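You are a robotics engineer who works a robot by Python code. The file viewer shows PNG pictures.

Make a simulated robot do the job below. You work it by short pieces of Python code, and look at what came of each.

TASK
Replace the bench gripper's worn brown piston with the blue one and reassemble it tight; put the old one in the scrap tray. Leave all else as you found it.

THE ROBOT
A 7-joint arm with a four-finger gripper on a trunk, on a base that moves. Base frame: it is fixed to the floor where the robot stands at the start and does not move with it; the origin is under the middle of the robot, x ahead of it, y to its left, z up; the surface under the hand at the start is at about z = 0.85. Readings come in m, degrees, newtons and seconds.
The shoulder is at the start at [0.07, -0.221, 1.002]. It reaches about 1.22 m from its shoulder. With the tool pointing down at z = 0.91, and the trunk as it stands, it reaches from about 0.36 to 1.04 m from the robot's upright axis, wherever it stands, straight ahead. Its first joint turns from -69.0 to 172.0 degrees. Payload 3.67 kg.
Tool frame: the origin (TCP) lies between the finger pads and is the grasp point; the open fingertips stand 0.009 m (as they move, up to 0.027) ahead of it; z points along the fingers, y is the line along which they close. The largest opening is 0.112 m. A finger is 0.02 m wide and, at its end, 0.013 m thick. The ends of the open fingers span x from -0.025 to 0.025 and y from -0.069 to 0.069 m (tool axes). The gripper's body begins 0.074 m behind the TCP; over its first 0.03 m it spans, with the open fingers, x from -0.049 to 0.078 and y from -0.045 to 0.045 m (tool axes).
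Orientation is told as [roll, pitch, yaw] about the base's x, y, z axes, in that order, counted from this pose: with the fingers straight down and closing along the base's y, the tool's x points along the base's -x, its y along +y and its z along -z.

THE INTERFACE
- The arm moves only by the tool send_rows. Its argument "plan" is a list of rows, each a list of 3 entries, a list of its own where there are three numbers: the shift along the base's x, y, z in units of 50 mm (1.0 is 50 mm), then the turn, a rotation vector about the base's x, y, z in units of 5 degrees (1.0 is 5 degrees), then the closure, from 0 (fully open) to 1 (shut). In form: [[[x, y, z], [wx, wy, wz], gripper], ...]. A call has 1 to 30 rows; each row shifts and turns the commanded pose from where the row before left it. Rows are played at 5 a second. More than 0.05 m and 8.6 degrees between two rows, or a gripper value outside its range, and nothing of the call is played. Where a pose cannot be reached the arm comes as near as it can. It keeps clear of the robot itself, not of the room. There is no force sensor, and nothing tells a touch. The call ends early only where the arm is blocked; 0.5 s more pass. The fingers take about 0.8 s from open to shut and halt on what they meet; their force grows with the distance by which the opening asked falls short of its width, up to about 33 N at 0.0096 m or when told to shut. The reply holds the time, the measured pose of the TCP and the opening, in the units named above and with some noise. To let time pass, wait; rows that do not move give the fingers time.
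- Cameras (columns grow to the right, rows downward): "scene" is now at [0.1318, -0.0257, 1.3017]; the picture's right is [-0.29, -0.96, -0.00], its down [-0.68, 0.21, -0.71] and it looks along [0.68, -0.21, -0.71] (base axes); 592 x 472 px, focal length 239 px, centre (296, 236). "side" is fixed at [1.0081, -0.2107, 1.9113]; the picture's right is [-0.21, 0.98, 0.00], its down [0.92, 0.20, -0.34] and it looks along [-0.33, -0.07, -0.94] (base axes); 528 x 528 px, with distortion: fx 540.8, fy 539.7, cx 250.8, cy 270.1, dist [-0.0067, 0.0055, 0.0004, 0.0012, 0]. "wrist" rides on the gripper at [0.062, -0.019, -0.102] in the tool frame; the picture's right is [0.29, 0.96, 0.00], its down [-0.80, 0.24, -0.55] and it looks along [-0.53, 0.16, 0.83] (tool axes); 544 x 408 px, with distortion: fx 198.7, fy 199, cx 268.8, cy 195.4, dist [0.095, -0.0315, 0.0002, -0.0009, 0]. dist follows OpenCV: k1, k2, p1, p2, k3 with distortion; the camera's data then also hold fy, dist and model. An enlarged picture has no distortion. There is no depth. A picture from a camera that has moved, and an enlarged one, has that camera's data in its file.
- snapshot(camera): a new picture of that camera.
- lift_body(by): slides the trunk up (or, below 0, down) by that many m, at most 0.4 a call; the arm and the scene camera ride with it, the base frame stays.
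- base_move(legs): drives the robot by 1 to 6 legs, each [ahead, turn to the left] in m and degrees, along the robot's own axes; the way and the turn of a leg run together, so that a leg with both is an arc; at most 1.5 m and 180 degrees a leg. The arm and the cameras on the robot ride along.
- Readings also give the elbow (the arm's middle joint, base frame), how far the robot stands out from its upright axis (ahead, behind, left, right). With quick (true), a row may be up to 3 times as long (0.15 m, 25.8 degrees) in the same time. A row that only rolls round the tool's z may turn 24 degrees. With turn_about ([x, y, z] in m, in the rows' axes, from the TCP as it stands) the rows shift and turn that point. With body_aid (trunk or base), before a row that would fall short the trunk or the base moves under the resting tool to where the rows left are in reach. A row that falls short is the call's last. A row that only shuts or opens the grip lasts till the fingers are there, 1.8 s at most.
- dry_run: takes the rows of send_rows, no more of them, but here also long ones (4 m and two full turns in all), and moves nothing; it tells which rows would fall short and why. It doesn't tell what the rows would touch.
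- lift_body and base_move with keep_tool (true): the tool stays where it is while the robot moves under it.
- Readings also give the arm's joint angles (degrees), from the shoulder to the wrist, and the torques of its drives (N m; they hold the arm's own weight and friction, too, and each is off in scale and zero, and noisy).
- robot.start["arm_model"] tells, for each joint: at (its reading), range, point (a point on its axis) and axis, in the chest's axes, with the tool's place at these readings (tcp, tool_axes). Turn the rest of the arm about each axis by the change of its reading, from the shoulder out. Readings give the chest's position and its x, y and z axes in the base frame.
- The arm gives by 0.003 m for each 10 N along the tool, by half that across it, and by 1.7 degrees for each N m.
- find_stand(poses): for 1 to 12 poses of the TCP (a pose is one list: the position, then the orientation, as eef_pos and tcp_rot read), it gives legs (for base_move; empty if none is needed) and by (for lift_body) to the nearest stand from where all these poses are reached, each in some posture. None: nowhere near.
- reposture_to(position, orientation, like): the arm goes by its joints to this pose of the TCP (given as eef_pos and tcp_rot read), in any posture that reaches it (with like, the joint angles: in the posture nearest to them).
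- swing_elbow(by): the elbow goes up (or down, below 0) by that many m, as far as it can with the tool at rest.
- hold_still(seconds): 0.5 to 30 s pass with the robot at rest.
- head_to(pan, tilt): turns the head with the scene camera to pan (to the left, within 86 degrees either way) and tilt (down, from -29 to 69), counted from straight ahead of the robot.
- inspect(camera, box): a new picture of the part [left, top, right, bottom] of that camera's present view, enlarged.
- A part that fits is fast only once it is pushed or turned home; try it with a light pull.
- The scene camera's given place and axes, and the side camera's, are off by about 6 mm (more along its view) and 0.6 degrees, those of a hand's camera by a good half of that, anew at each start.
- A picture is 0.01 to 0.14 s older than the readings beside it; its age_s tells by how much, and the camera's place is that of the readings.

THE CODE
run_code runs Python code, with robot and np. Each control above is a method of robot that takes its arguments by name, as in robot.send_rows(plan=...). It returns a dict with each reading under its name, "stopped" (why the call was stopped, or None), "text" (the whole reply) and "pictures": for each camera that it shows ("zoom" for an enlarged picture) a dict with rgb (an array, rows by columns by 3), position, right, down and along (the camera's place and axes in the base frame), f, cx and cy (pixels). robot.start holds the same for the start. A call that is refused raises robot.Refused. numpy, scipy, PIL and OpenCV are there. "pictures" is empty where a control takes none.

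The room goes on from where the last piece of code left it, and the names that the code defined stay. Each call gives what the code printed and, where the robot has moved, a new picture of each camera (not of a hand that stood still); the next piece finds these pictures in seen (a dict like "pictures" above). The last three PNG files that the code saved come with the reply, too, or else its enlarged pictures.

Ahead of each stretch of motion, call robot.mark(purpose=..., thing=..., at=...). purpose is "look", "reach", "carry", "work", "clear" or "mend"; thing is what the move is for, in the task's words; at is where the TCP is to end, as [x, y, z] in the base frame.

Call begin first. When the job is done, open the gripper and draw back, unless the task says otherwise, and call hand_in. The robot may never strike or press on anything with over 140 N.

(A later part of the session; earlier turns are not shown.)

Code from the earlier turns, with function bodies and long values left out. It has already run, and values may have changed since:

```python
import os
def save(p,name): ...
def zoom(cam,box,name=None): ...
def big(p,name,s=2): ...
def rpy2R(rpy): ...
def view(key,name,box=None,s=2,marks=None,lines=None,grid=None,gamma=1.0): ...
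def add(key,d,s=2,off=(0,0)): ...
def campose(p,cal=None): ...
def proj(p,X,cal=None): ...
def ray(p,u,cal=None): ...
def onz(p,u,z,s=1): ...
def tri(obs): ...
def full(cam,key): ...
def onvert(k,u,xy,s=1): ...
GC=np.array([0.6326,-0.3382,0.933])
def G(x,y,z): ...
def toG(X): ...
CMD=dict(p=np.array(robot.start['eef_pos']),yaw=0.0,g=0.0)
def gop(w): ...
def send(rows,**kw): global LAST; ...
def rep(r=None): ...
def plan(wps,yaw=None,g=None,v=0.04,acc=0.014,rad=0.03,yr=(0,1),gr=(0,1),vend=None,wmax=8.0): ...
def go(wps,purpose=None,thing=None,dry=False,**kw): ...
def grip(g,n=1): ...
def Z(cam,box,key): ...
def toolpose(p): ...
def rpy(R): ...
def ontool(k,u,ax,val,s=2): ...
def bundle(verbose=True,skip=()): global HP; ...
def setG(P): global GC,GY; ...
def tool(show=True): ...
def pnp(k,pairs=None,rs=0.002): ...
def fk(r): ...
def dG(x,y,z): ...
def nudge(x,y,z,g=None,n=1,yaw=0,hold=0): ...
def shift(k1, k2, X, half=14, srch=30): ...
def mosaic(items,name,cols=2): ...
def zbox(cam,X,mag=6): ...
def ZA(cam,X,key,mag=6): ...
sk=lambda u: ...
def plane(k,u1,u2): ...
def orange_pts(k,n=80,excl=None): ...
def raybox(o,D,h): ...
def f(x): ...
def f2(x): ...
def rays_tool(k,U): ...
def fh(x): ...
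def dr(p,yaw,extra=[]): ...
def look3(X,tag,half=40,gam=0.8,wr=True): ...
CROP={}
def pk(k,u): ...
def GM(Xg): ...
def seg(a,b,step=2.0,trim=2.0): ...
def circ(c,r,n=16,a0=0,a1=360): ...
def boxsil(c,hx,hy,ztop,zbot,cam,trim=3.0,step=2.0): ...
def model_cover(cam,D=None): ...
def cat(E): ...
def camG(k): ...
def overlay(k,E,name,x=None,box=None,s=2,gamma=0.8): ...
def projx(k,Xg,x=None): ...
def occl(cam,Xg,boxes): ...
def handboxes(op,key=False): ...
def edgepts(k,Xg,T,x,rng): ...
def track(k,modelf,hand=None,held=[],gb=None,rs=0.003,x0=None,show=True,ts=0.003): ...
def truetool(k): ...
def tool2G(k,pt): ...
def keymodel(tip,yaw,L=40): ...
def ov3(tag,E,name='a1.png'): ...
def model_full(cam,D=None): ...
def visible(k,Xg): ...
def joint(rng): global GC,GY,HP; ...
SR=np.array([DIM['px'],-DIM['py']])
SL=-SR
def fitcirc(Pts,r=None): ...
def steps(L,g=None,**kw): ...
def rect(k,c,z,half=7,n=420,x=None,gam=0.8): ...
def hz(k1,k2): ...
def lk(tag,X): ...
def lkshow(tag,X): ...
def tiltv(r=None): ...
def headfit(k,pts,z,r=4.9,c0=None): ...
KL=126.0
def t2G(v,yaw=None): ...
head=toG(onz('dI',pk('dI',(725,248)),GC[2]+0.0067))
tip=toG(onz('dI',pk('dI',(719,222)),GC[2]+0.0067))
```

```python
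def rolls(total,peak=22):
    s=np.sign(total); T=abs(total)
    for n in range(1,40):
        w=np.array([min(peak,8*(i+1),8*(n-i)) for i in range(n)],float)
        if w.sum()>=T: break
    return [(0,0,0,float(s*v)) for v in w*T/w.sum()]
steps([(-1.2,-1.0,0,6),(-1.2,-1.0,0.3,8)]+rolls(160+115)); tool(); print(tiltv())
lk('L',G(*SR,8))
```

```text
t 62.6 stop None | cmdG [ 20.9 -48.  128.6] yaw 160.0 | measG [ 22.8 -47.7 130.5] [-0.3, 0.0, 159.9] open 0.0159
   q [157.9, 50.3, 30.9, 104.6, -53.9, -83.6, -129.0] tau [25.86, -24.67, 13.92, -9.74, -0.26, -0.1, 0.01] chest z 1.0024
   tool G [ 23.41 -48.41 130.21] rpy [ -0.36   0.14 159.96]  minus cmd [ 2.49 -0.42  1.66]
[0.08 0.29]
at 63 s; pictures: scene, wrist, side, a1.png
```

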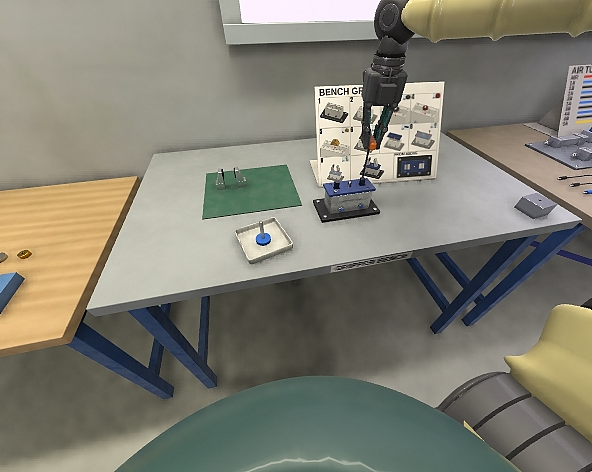

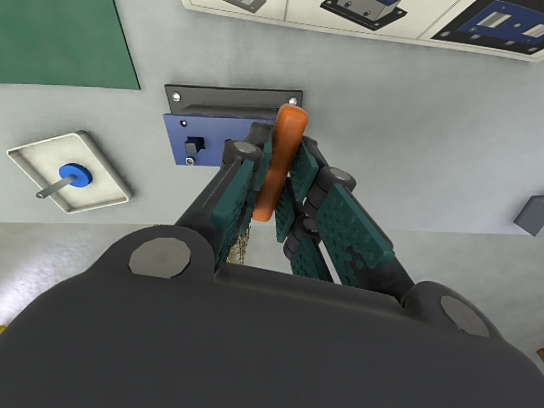

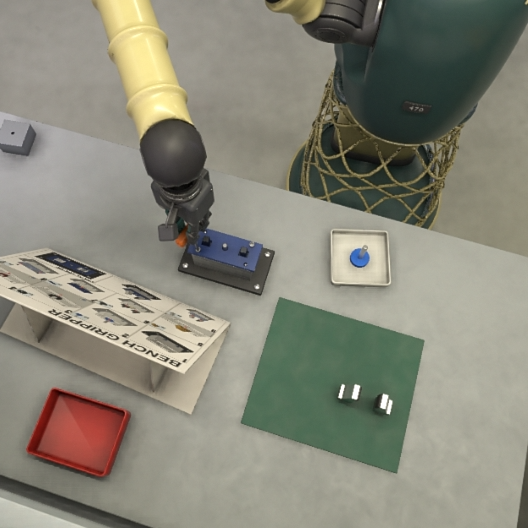

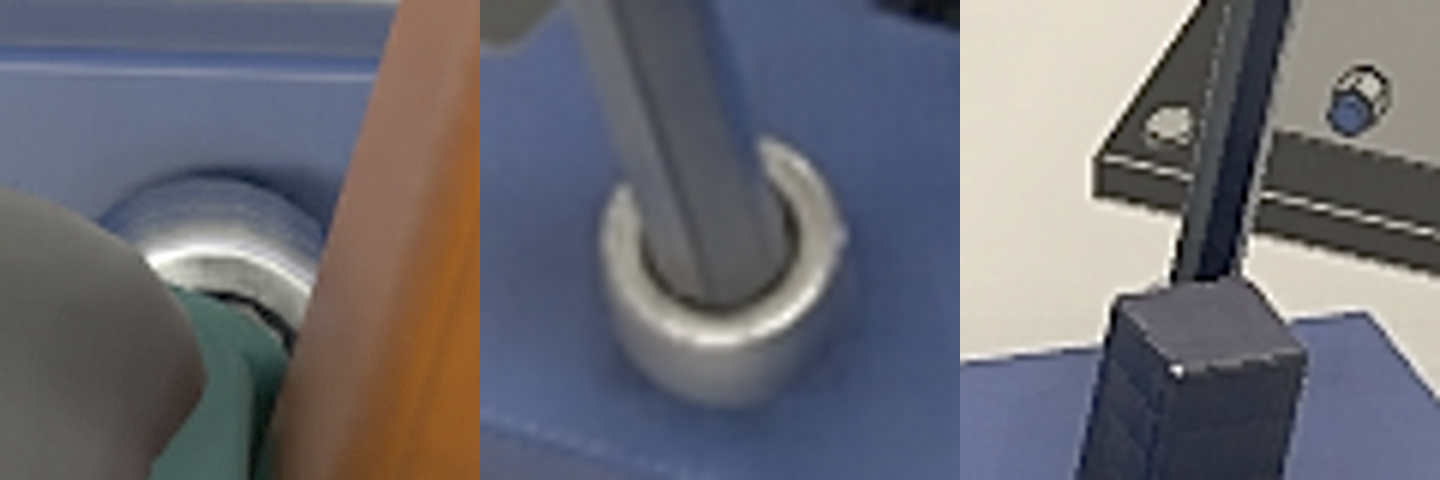

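```python
def cg(): return toG(CMD['p'])
def back(xy,zh,total):
    c=cg(); d=np.array(xy)-c[:2]; up=zh+1.2-c[2]; s=np.sign(total)
    return steps([(0,0,up/2,0),(0,0,up/2,0),(0,0,0,0)]+rolls(total-s*12,23)+[(d[0]/2,d[1]/2,0,s*8),(d[0]/2,d[1]/2,-1.2,s*4),(0,0,0,0)])
back((22.85,-46.4),133.5,-304); tool(); lk('M',G(*SR,8))
```

```text
t 67.0 stop None | cmdG [ 22.9 -46.4 133.5] yaw -144.0 | measG [ 24.  -46.1 133.3] [0.0, 0.1, -144.2] open 0.0159
   q [158.6, -11.3, -29.8, 104.4, 22.3, -63.6, 108.6] tau [29.62, -0.79, -7.16, -13.71, -0.07, 0.08, -0.05] chest z 1.0019
   tool G [ 23.54 -45.9  133.78] rpy [  -0.06    0.08 -144.14]  minus cmd [0.69 0.5  0.28]
at 67 s; pictures: scene, wrist, side, a1.png
```

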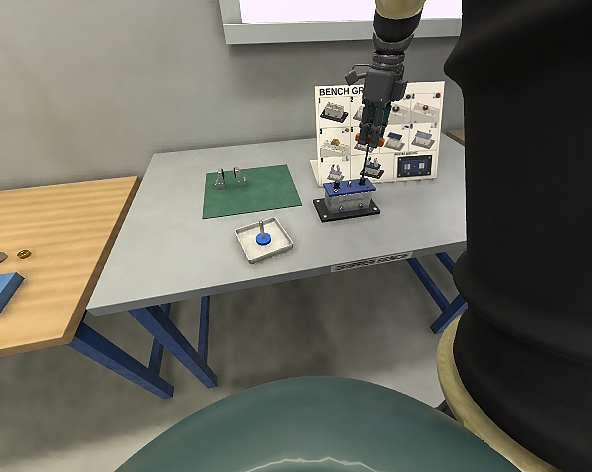

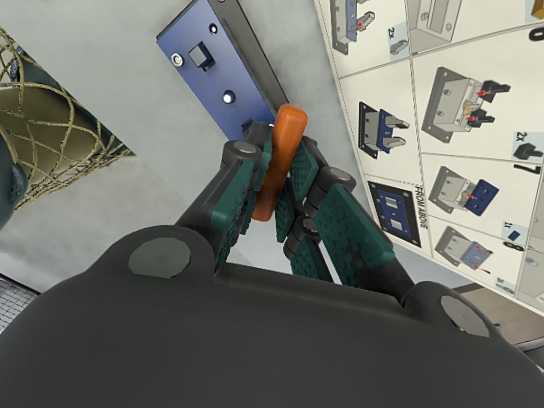

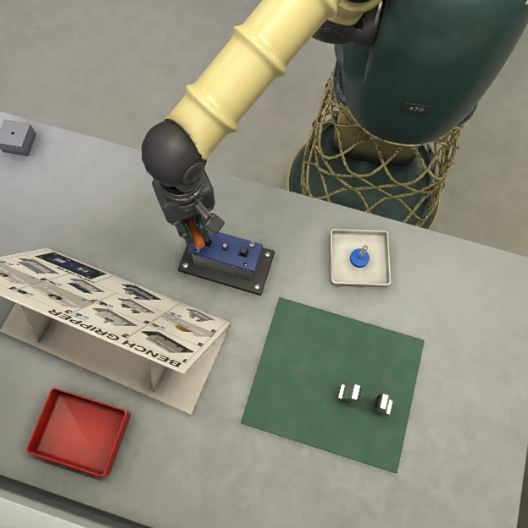

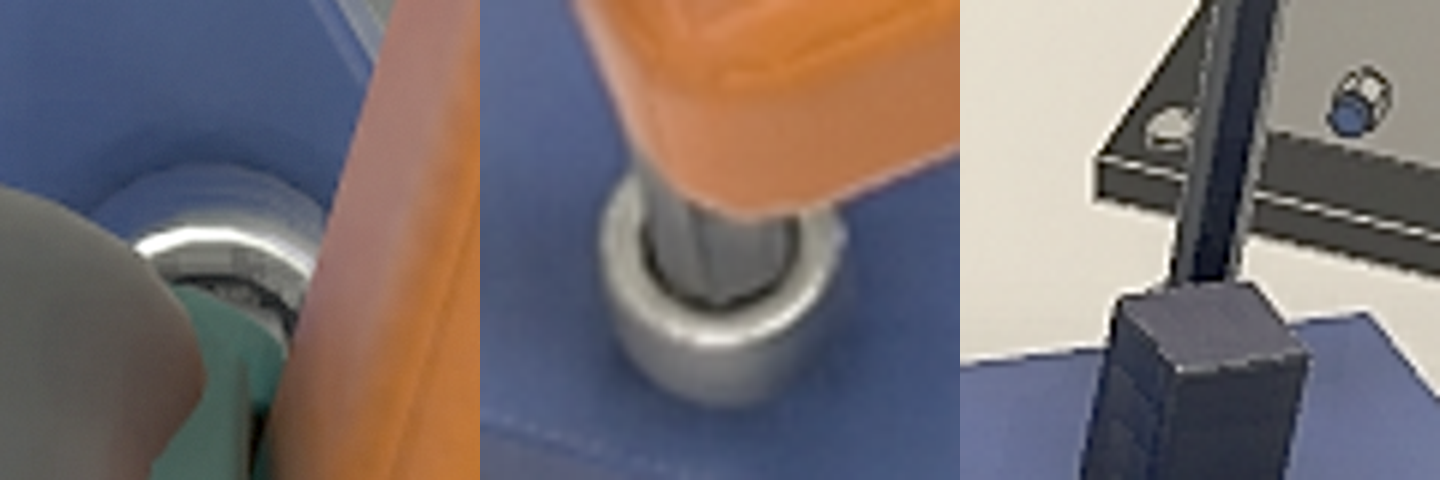

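```python
def seat(zc,dxy=(0,0),s=1):
    dz=zc-cg()[2]
    steps([(dxy[0],dxy[1],dz/2,0),(0,0,dz/2,0),(0,0,0,3*s),(0,0,0,4*s),(0,0,0,4*s),(0,0,0,4*s)]); o,_=tool()
    e=((toG(o)[2]-0.8)+(toG(LAST['eef_pos'])[2]-0.3))/2-zc; print('   above cmd',round(e,2),'tilt',tiltv()); return e
def stroke(axis,yaw,dz,s=1):
    d=np.array(axis)-cg()[:2]
    steps([(d[0]/2,d[1]/2,dz/2,6*s),(d[0]/2,d[1]/2,dz/2,8*s)]+rolls(yaw-CMD['yaw']-14*s)); tool(); print('   tilt',tiltv())
e=seat(129.2,(-0.15,-0.1))
if e<1.8: stroke((20.9,-48.0),160,0.3)
lk('N',G(*SR,8))
```

```text
t 68.5 stop None | cmdG [ 22.7 -46.5 129.2] yaw -129.0 | measG [ 25.7 -44.8 130.8] [0.0, -0.4, -129.1] open 0.0159
   q [160.0, -8.5, -26.6, 104.5, 17.9, -62.0, 97.5] tau [28.54, -2.33, -5.66, -14.35, 0.1, -0.02, 0.08] chest z 1.0019
   tool G [ 22.68 -45.72 131.  ] rpy [   0.02   -0.38 -129.1 ]  minus cmd [-0.02  0.78  1.8 ]
   above cmd 1.14 tilt [-0.22 -0.33]
t 72.2 stop None | cmdG [ 20.9 -48.  129.5] yaw 160.0 | measG [ 22.8 -49.4 130.8] [-0.1, 0.2, 160.3] open 0.0159
   q [158.0, 50.3, 31.1, 104.8, -54.1, -83.7, -129.0] tau [24.52, -24.48, 12.43, -8.18, -0.16, 0.06, -0.05] chest z 1.002
   tool G [ 21.39 -48.22 131.39] rpy [ -0.15   0.23 160.16]  minus cmd [ 0.49 -0.22  1.89]
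   tilt [0.22 0.05]
at 72 s; pictures: scene, wrist, side, a1.png
```

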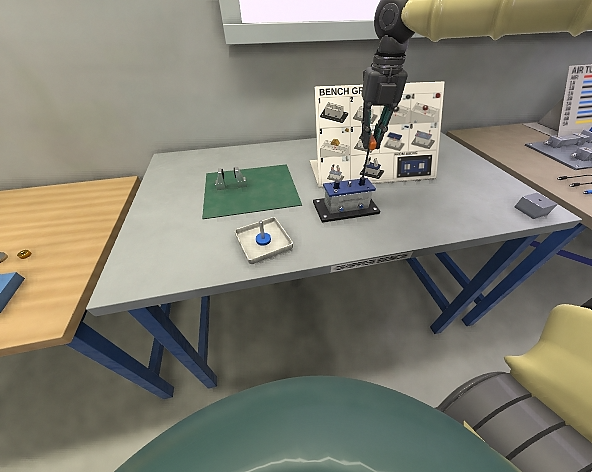

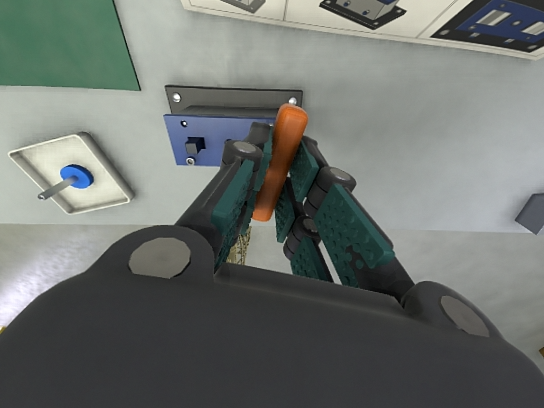

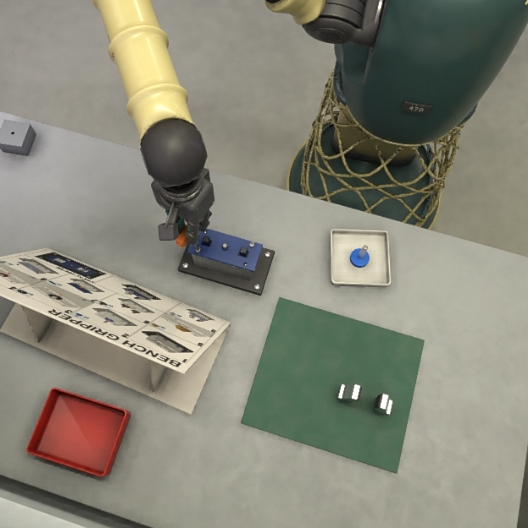

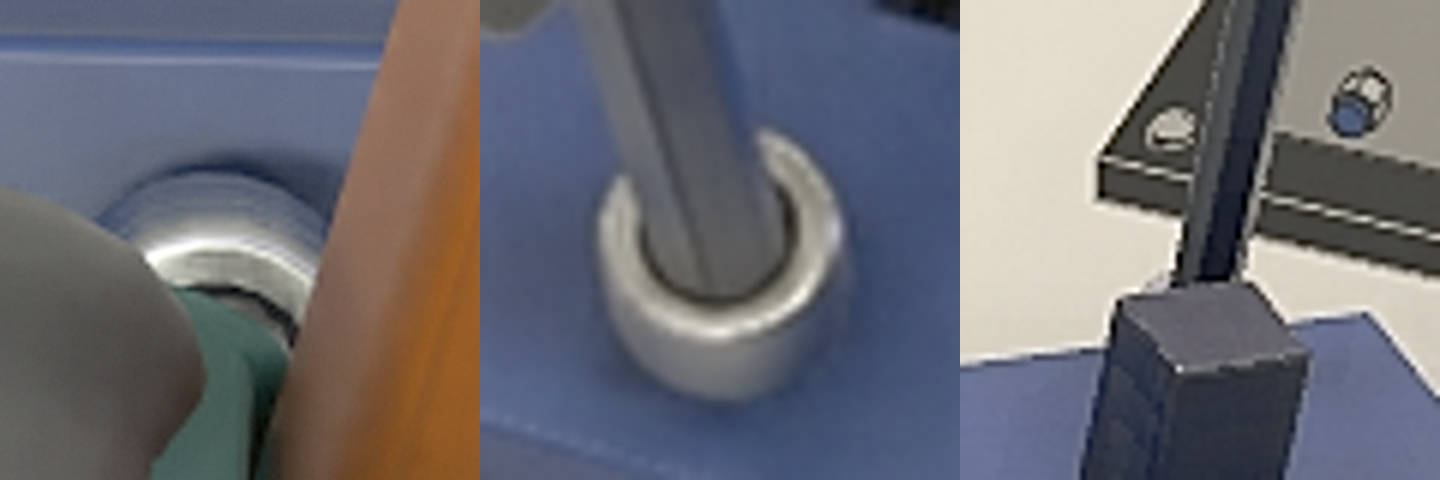

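```python
back((22.55,-46.6),134.5,-304)
lk('O0',G(*SR,8)); os.rename('a1.png','a2.png')
e=seat(130.0)
if e<1.8: stroke((20.9,-48.0),160,0.4)
lk('O',G(*SR,8))
```

```text
t 76.4 stop None | cmdG [ 22.5 -46.6 134.5] yaw -144.0 | measG [ 25.6 -48.  134.4] [-0.1, -0.2, -143.8] open 0.0159
   q [158.7, -10.9, -29.5, 104.1, 21.6, -63.8, 108.7] tau [30.42, -1.15, -6.8, -14.35, -0.09, -0.02, -0.09] chest z 1.0019
t 78.1 stop None | cmdG [ 22.5 -46.6 130. ] yaw -129.0 | measG [ 24.  -47.1 131. ] [-0.2, 0.1, -129.0] open 0.0159
   q [160.2, -7.9, -26.3, 104.4, 17.6, -62.2, 97.6] tau [26.83, -2.87, -4.45, -13.89, 0.14, 0.51, -0.03] chest z 1.0019
   tool G [ 22.49 -47.11 130.93] rpy [  -0.26    0.16 -129.02]  minus cmd [-0.06 -0.51  0.93]
   above cmd 0.41 tilt [-0.11  0.19]
t 81.8 stop None | cmdG [ 20.9 -48.  130.4] yaw 160.0 | measG [ 22.4 -49.3 132.4] [-0.2, 0.4, 160.5] open 0.0159
   q [158.0, 50.4, 31.3, 104.9, -54.2, -83.8, -129.1] tau [23.85, -24.73, 12.45, -8.39, -0.21, -0.05, -0.01] chest z 1.0024
   tool G [ 21.77 -48.52 133.52] rpy [ -0.14   0.39 160.36]  minus cmd [ 0.87 -0.52  3.12]
   tilt [0.44 0.09]
at 82 s; pictures: scene, wrist, side, a2.png, a1.png
```

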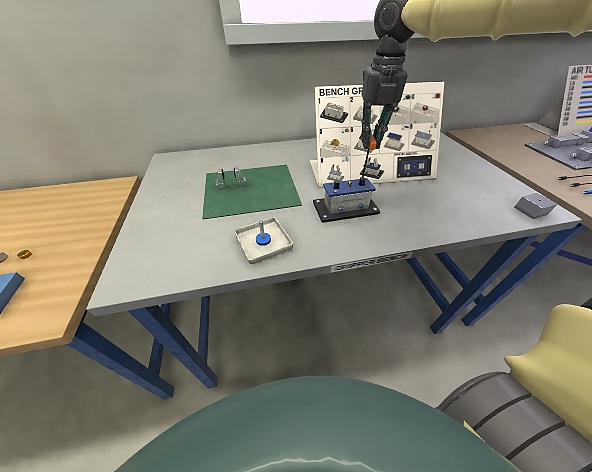

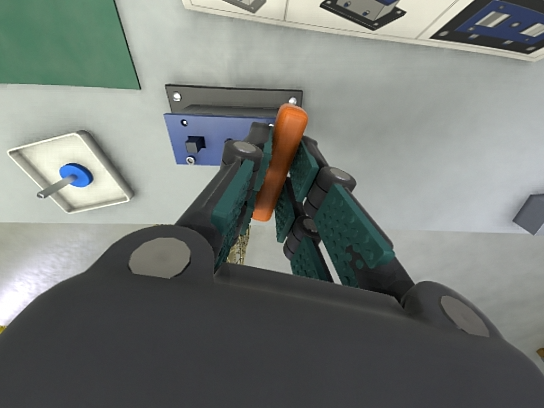

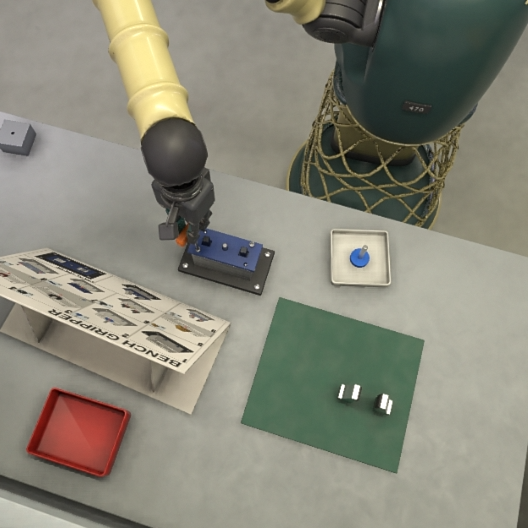

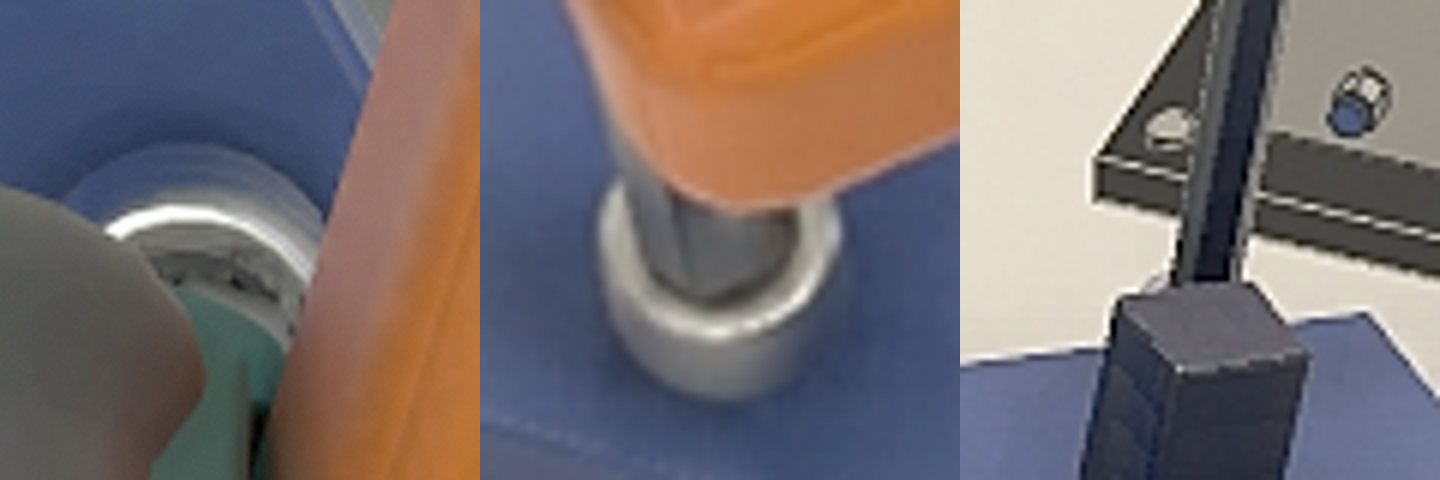

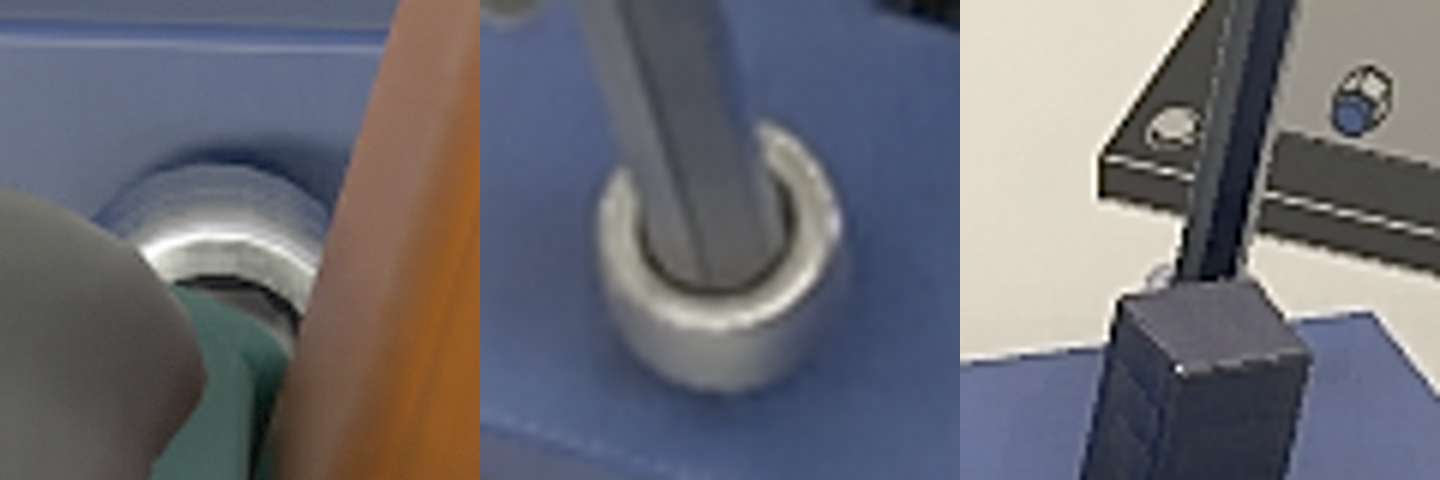

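```python
back((22.4,-46.45),135.3,-304)
lk('P0',G(*SR,8)); os.rename('a1.png','a2.png')
e=seat(130.9)
if e<1.8: stroke((20.9,-48.0),160,0.4)
lk('P',G(*SR,8))
```

```text
t 86.4 stop None | cmdG [ 22.4 -46.5 135.3] yaw -144.0 | measG [ 23.9 -45.4 135.8] [0.0, 0.1, -143.5] open 0.0159
   q [159.2, -10.5, -29.0, 104.3, 21.1, -63.3, 109.1] tau [29.36, -1.32, -6.66, -14.44, -0.05, -0.04, -0.04] chest z 1.0019
t 87.8 stop None | cmdG [ 22.4 -46.5 130.9] yaw -129.0 | measG [ 24.3 -46.2 132.7] [-0.1, 0.0, -129.0] open 0.0159
   q [160.5, -7.6, -25.9, 104.4, 16.9, -62.1, 98.2] tau [27.49, -3.33, -4.75, -13.21, 0.04, 0.3, 0.06] chest z 1.002
   tool G [ 23.45 -47.34 132.52] rpy [  -0.07   -0.05 -129.02]  minus cmd [ 1.05 -0.89  1.62]
   above cmd 1.15 tilt [-0.08  0.06]
t 91.7 stop None | cmdG [ 20.9 -48.  131.3] yaw 160.0 | measG [ 23.8 -48.1 133.2] [-0.1, 0.0, 160.1] open 0.0159
   q [157.9, 50.3, 31.3, 104.4, -53.9, -84.2, -128.9] tau [25.05, -24.65, 12.94, -8.3, -0.18, -0.16, 0.01] chest z 1.0019
   tool G [ 22.24 -48.83 134.18] rpy [ -0.02   0.09 160.03]  minus cmd [ 1.34 -0.83  2.88]
   tilt [0.03 0.1 ]
at 92 s; pictures: scene, wrist, side, a2.png, a1.png
```

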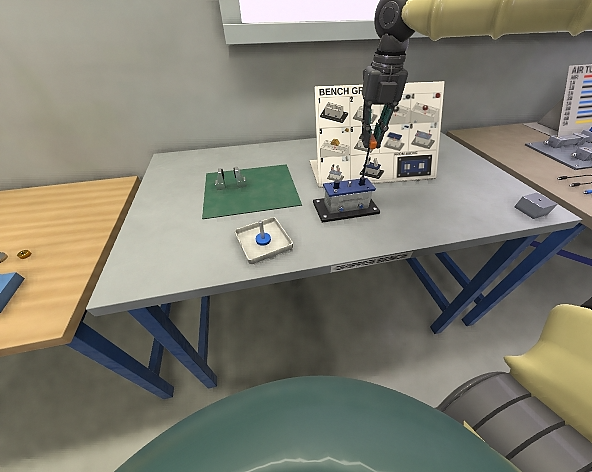

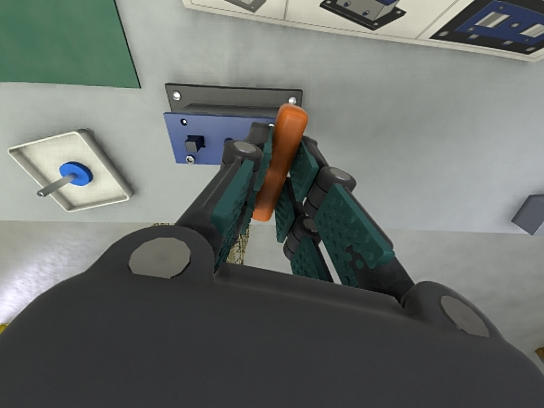

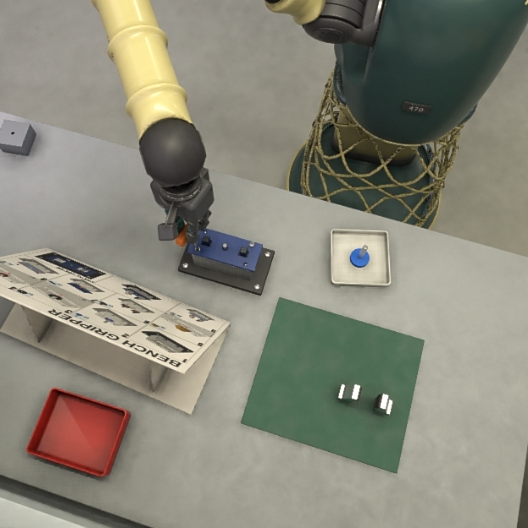

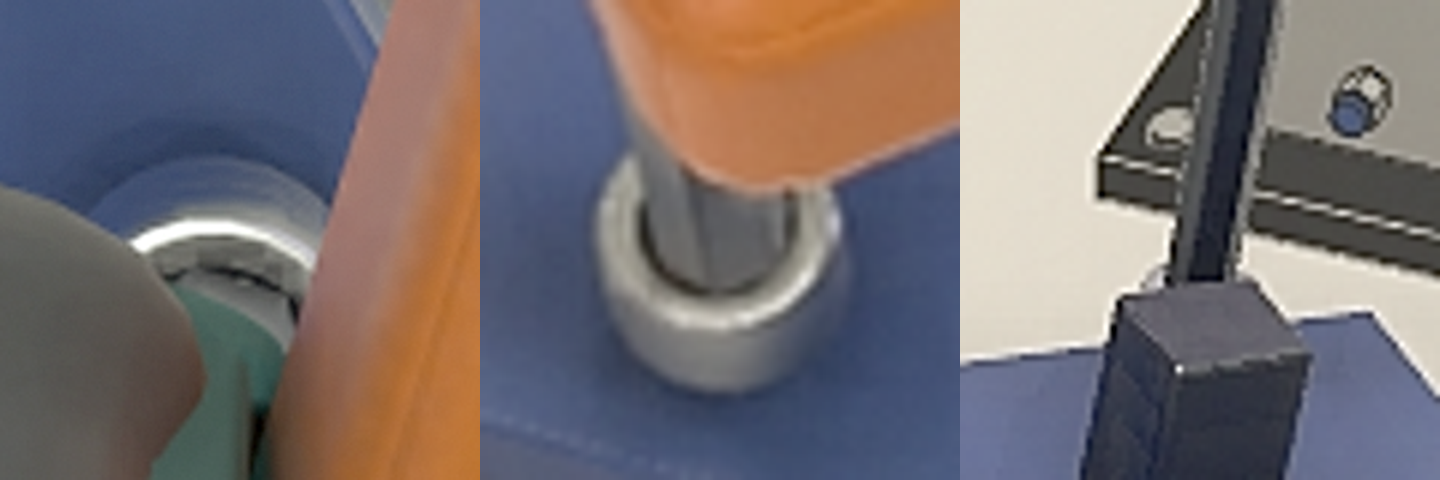

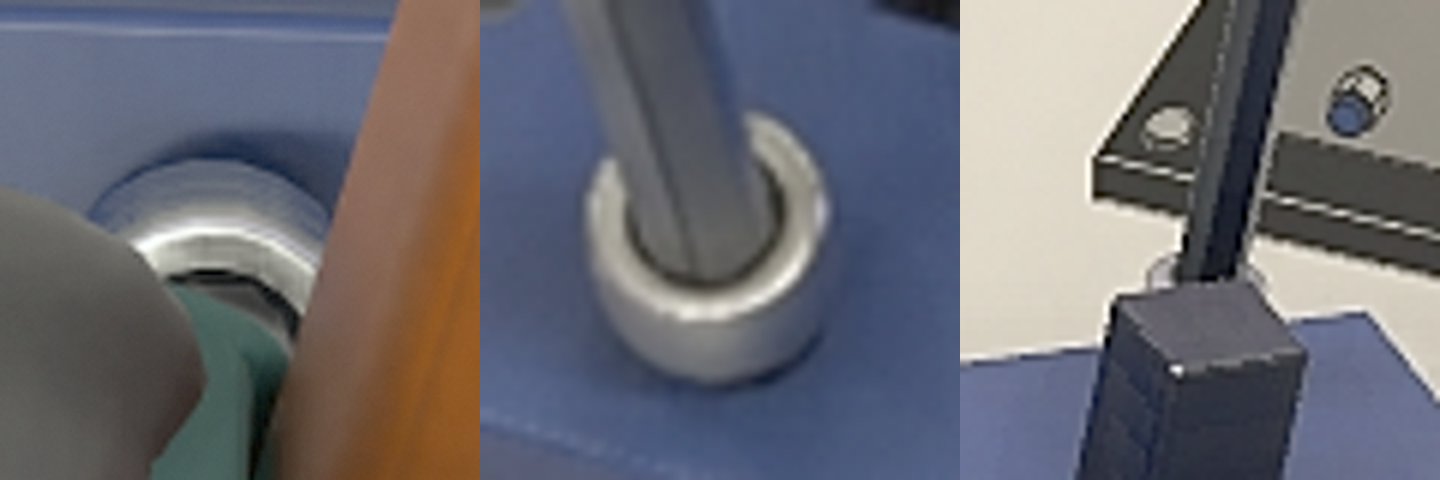

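```python
c=cg()
robot.mark(purpose='carry',thing='hex key to the front left screw',at=list(map(float,G(SL[0]+1.0,SL[1]+1.4,134.5))))
steps([(0,0,3,0),(0,0,5,0)])
lk('Q',G(*SR,8)); os.rename('a1.png','a2.png')
# up over the posts, turning back on the way
rows=plan([G(c[0],c[1],160),G(SL[0]+1.0,SL[1]+1.4,160),G(SL[0]+1.0,SL[1]+1.4,134.5)],yaw=-128,rad=0.012,yr=(0.0,0.93),wmax=8.5,acc=0.004,v=0.02)
print(len(rows)); 
rq=plan([G(c[0],c[1],160),G(SL[0]+1.0,SL[1]+1.4,160),G(SL[0]+1.0,SL[1]+1.4,134.5)],yaw=-128,rad=0.012,yr=(0.0,0.93),wmax=21,acc=0.004,v=0.012)
print(len(rq), robot.dry_run(plan=rq)['text'])
```

```text
t 92.5 stop None | cmdG [ 20.9 -48.  139.3] yaw 160.0 | measG [ 22.4 -47.3 138.9] [-0.2, 0.0, 160.1] open 0.0159
   q [158.2, 50.1, 31.4, 104.2, -53.4, -84.6, -129.1] tau [26.49, -25.68, 14.41, -10.27, 0.05, -0.03, 0.02] chest z 1.0018
42
18 every row is in reach
at 92 s; pictures: scene, wrist, side, a2.png
```

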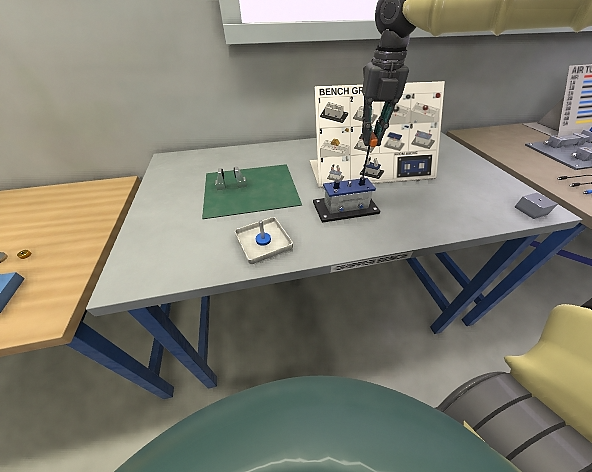

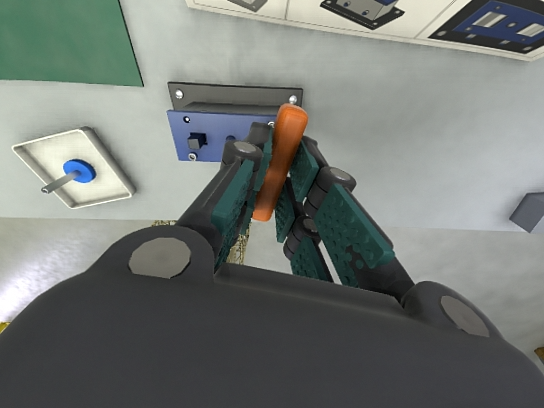

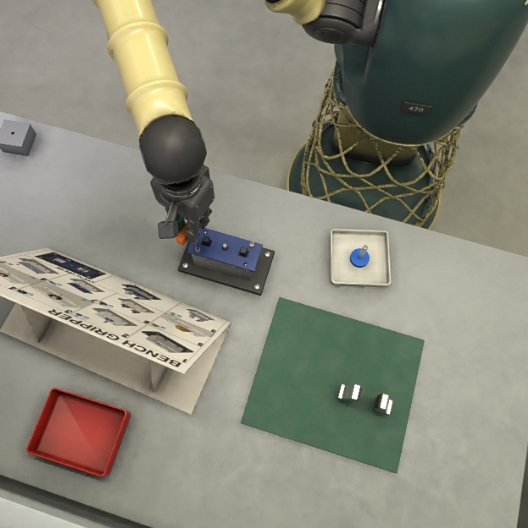

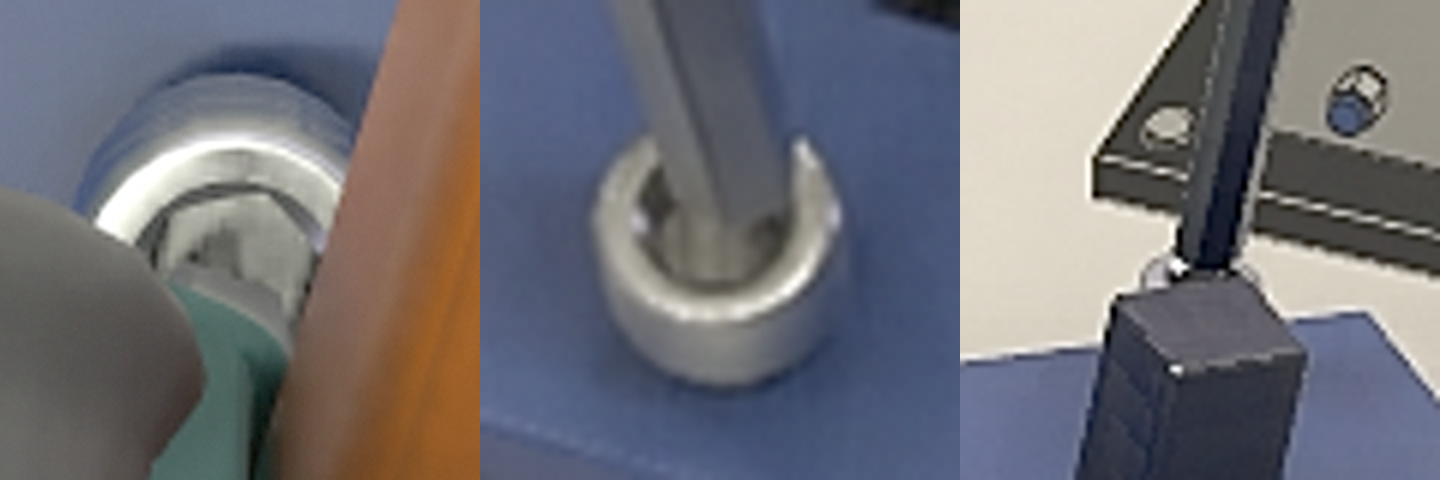

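```python
r=send(rq+[[[0,0,0],[0,0,0],1.0]],quick=True); rep(); tool()
print([l for l in r['text'].split('\n') if 'allow' in l])
lk('R',G(*SL,8))
Z("side",[184,212,272,300],'d3'); view('d3','a2.png',box=[20,170,160,290],s=5)
```

```text
t 96.3 stop None | cmdG [-20.1  49.2 134.5] yaw -128.0 | measG [-18.6  50.  133.3] [-0.1, 0.1, -127.9] open 0.0159
   q [169.2, 21.8, 9.5, 111.5, -25.8, -63.3, 146.0] tau [24.34, -12.59, 7.12, -13.7, -0.05, 0.07, -0.08] chest z 1.0027
   tool G [-20.3   50.08 133.8 ] rpy [  -0.2     0.11 -127.92]  minus cmd [-0.22  0.86 -0.7 ]
["joints allow a turn about the tool's z of: [30.0, -350.0]"]
at 96 s; pictures: scene, wrist, side, a1.png, a2.png
```

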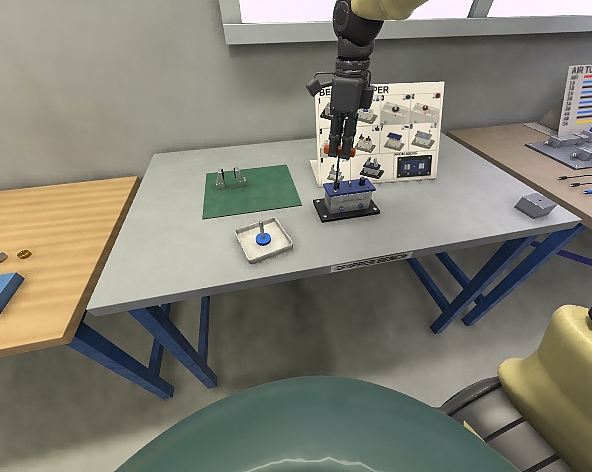

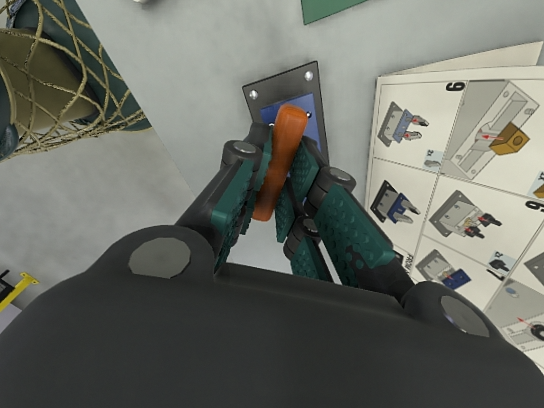

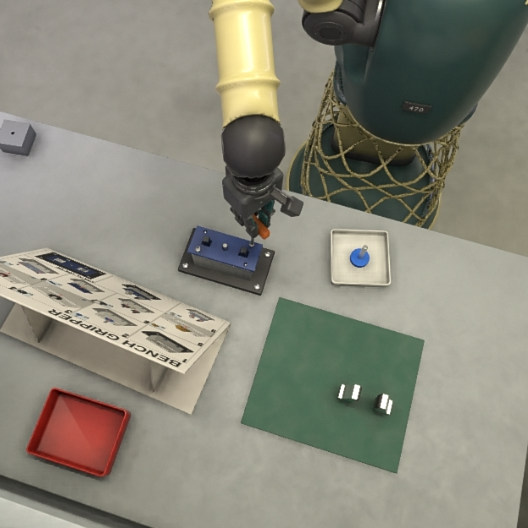

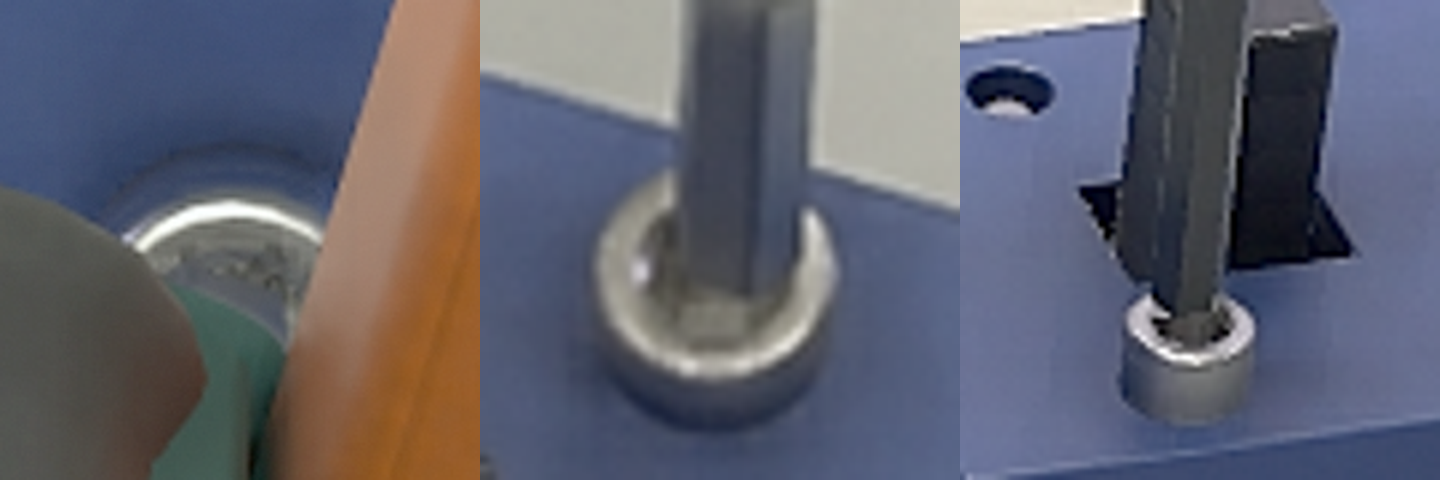

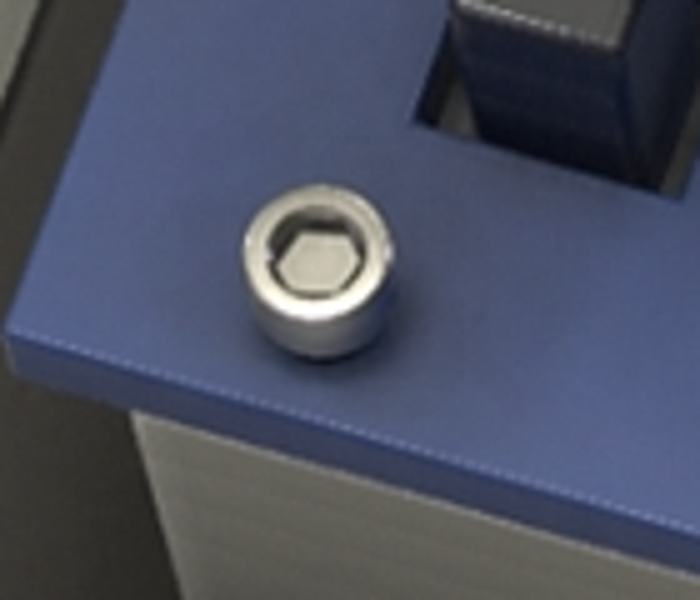

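```python
def offs(tag,hd,hs,td,ts):
    H=toG(tri([('d'+tag,pk('d'+tag,hd)),('s'+tag,pk('s'+tag,hs))])); T=toG(tri([('d'+tag,pk('d'+tag,td)),('s'+tag,pk('s'+tag,ts))])); print('head',H,'tip',T,'move',H-T); return H-T
mv=offs('R',(715,275),(1191,327),(741,236),(1188,303))
print(t2G(headfit('wR',[(133,243),(175,210),(230,198),(280,208),(322,238)],KL+2.5,4.7)-headfit('wP',[(133,240),(170,216),(220,208),(270,222),(318,256)],KL-3,4.7)) if CROP.setdefault('wP',CROP['wR']) else None)
```

```text
head [-20.681   47.897    5.3406] tip [-21.4962  48.7302   8.1546] move [ 0.8152 -0.8332 -2.814 ]
[ 0.2487 -1.18  ]
at 96 s; pictures: none, as the robot has not moved
```

```python
robot.mark(purpose='work',thing='loosen the front left screw',at=list(map(float,G(*SL,128))))
steps([(0.55,-1.0,-1.3,0),(0,0,0,0)])
e=seat(127.6)
lk('S',G(*SL,8))
print(robot.dry_run(plan=[[[0,0,0],[0,0,(160-CMD['yaw'])/5],1.0]])['text'])
```

```text
t 96.9 stop None | cmdG [-19.5  48.2 133.2] yaw -128.0 | measG [-18.6  49.3 134.4] [-0.1, 0.2, -127.8] open 0.0159
   q [169.2, 21.9, 9.4, 111.5, -25.8, -63.2, 145.9] tau [23.82, -11.93, 6.21, -13.61, -0.1, 0.08, -0.09] chest z 1.0027
t 98.5 stop None | cmdG [-19.5  48.2 127.6] yaw -113.0 | measG [-18.1  48.3 128.8] [-0.1, 0.1, -113.3] open 0.0159
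   q [168.1, 25.6, 12.5, 111.7, -30.2, -64.6, 135.4] tau [22.36, -13.66, 7.23, -12.8, -0.39, 0.44, -0.05] chest z 1.0026
   tool G [-19.36  48.7  128.93] rpy [  -0.1    0.3 -113.3]  minus cmd [0.17 0.48 1.33]
   above cmd 0.71 tilt [-0.06  0.13]
every row is in reach
at 98 s; pictures: scene, wrist, side, a1.png
```

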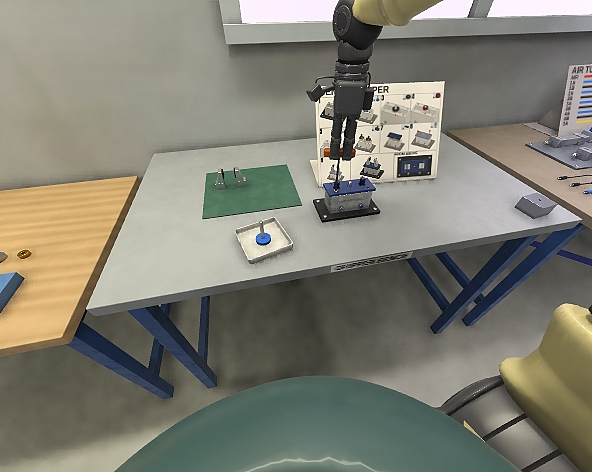

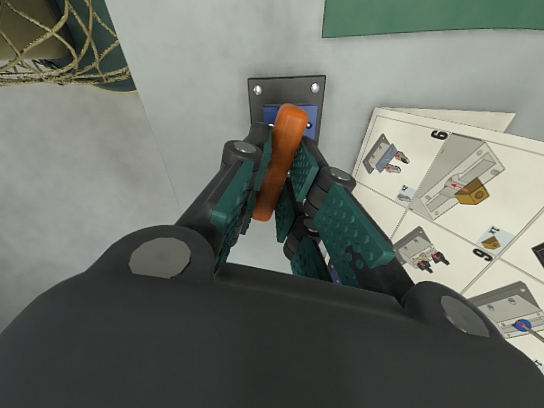

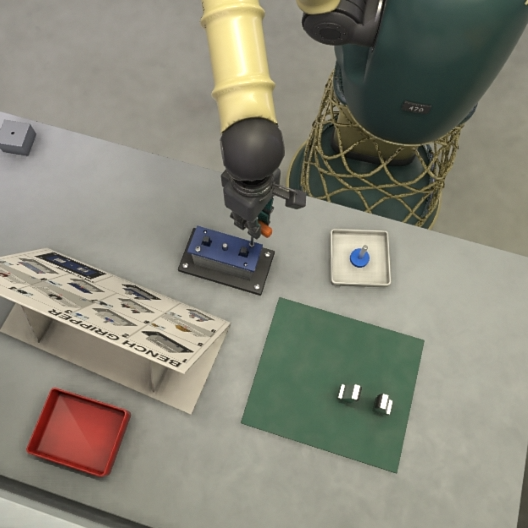

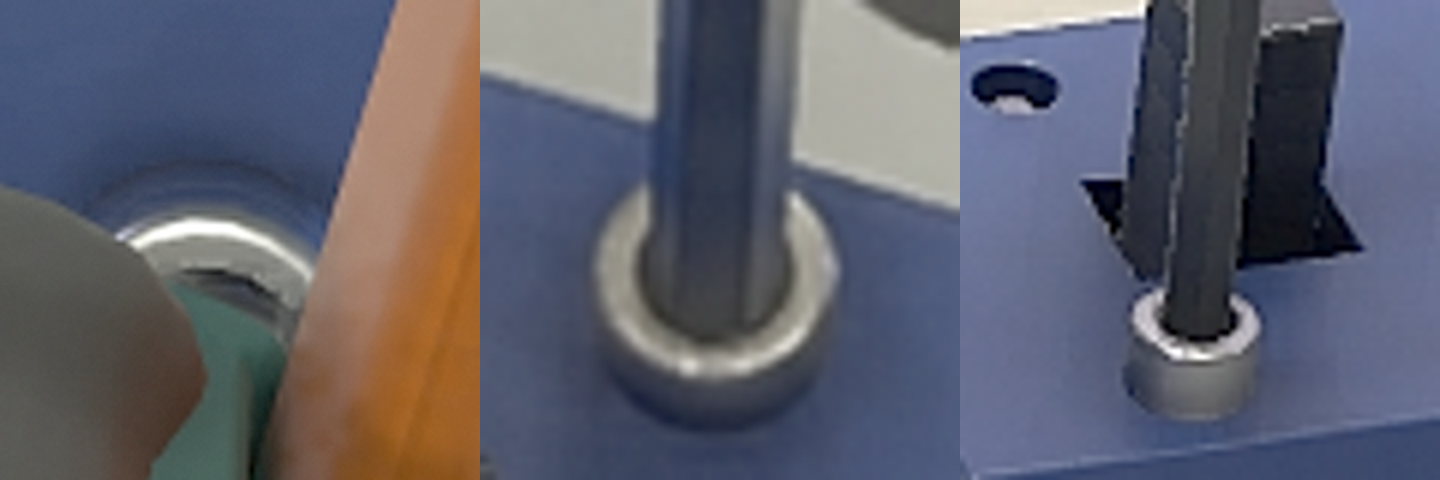

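```python
for i in range(3):
    steps([(-0.3,-0.1,0,4)])
stroke((-20.9,47.8),160,0.4)
lk('T',G(*SL,8))
```

```text
t 99.0 stop None | cmdG [-19.8  48.1 127.6] yaw -109.0 | measG [-18.1  48.  128.8] [-0.1, 0.3, -108.9] open 0.0159
   q [167.9, 26.5, 13.2, 111.7, -31.1, -65.0, 131.9] tau [22.87, -14.85, 6.86, -12.34, -0.5, 0.27, -0.05] chest z 1.0026
t 99.5 stop None | cmdG [-20.1  48.  127.6] yaw -105.0 | measG [-17.8  47.9 128.8] [-0.2, 0.3, -105.2] open 0.0159
   q [167.7, 27.2, 13.9, 111.7, -31.7, -65.6, 128.8] tau [23.06, -14.62, 7.45, -12.61, -0.36, -0.11, 0.12] chest z 1.0026
t 100.1 stop None | cmdG [-20.4  47.9 127.6] yaw -101.0 | measG [-18.5  48.  129.5] [-0.2, 0.8, -101.2] open 0.0159
   q [167.4, 28.7, 15.0, 111.7, -33.0, -66.3, 126.0] tau [22.89, -16.82, 7.18, -11.86, -0.55, -0.03, 0.01] chest z 1.0015
t 103.7 stop None | cmdG [-20.9  47.8 128. ] yaw 160.0 | measG [-19.9  47.3 129.9] [-0.4, -0.1, 160.0] open 0.0159
   q [140.2, 55.6, 60.3, 111.8, -60.4, -93.0, -110.3] tau [25.73, -17.93, 12.85, -6.61, -0.55, -0.39, 0.01] chest z 1.0018
   tool G [-20.35  48.47 129.24] rpy [ -0.31   0.04 159.96]  minus cmd [0.55 0.67 1.24]
   tilt [0.01 0.41]
at 104 s; pictures: scene, wrist, side, a1.png
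```

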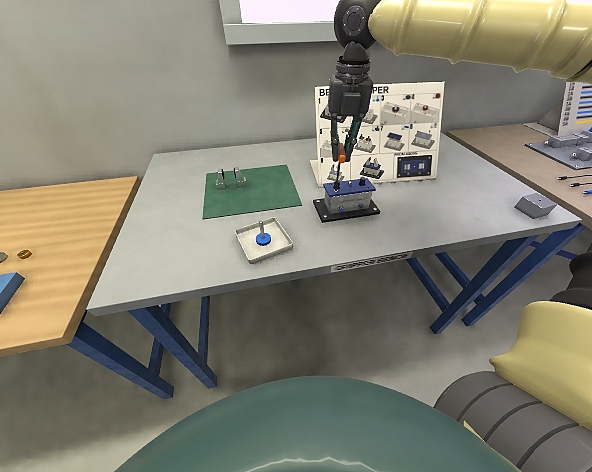

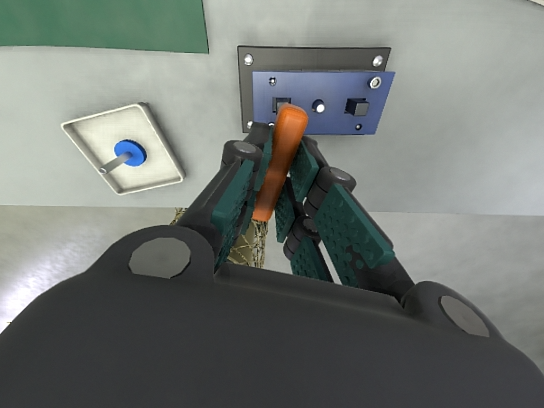

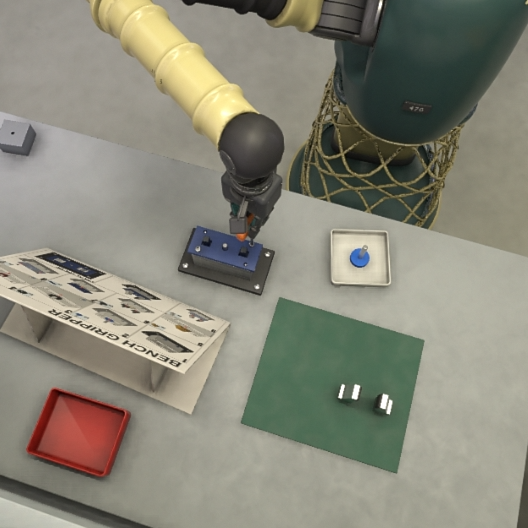

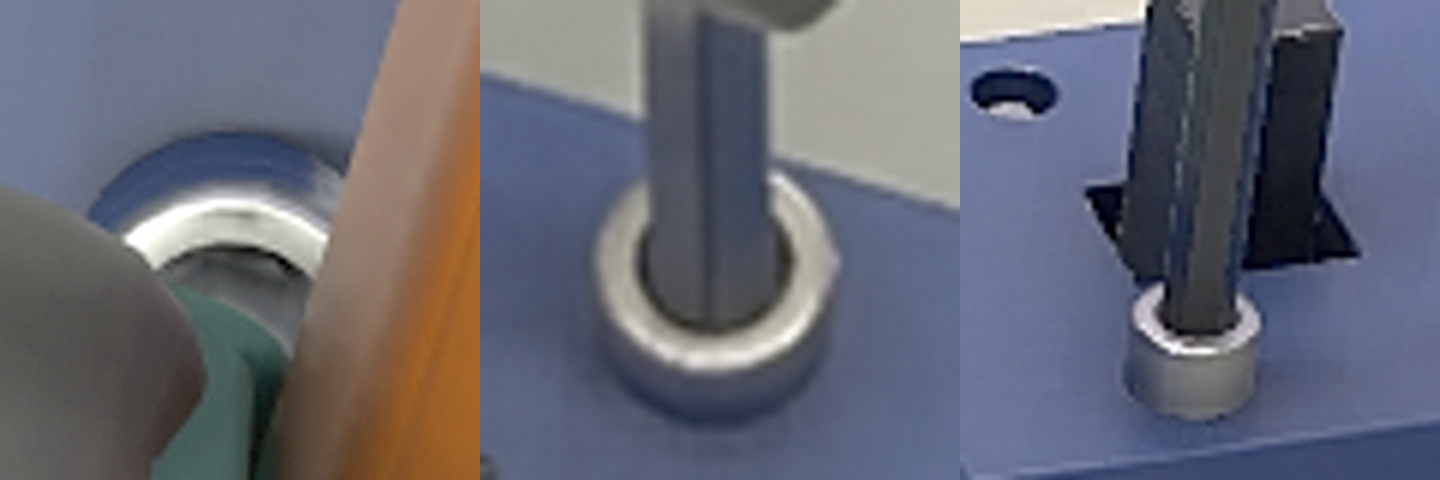

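```python
print(LAST['elbow'])
back((-19.8,47.9),132.9,-304); lk('U',G(*SL,8))
```

```text
[0.2889, -0.6299, 1.2363]
t 108.2 stop None | cmdG [-19.8  47.9 132.9] yaw -144.0 | measG [-16.5  48.2 133.1] [0.0, 0.0, -143.9] open 0.0159
   q [169.6, 18.6, 6.7, 111.3, -22.1, -61.8, 158.2] tau [23.4, -11.58, 5.69, -13.39, -0.09, 0.03, -0.04] chest z 1.0012
at 108 s; pictures: scene, wrist, side, a1.png
```

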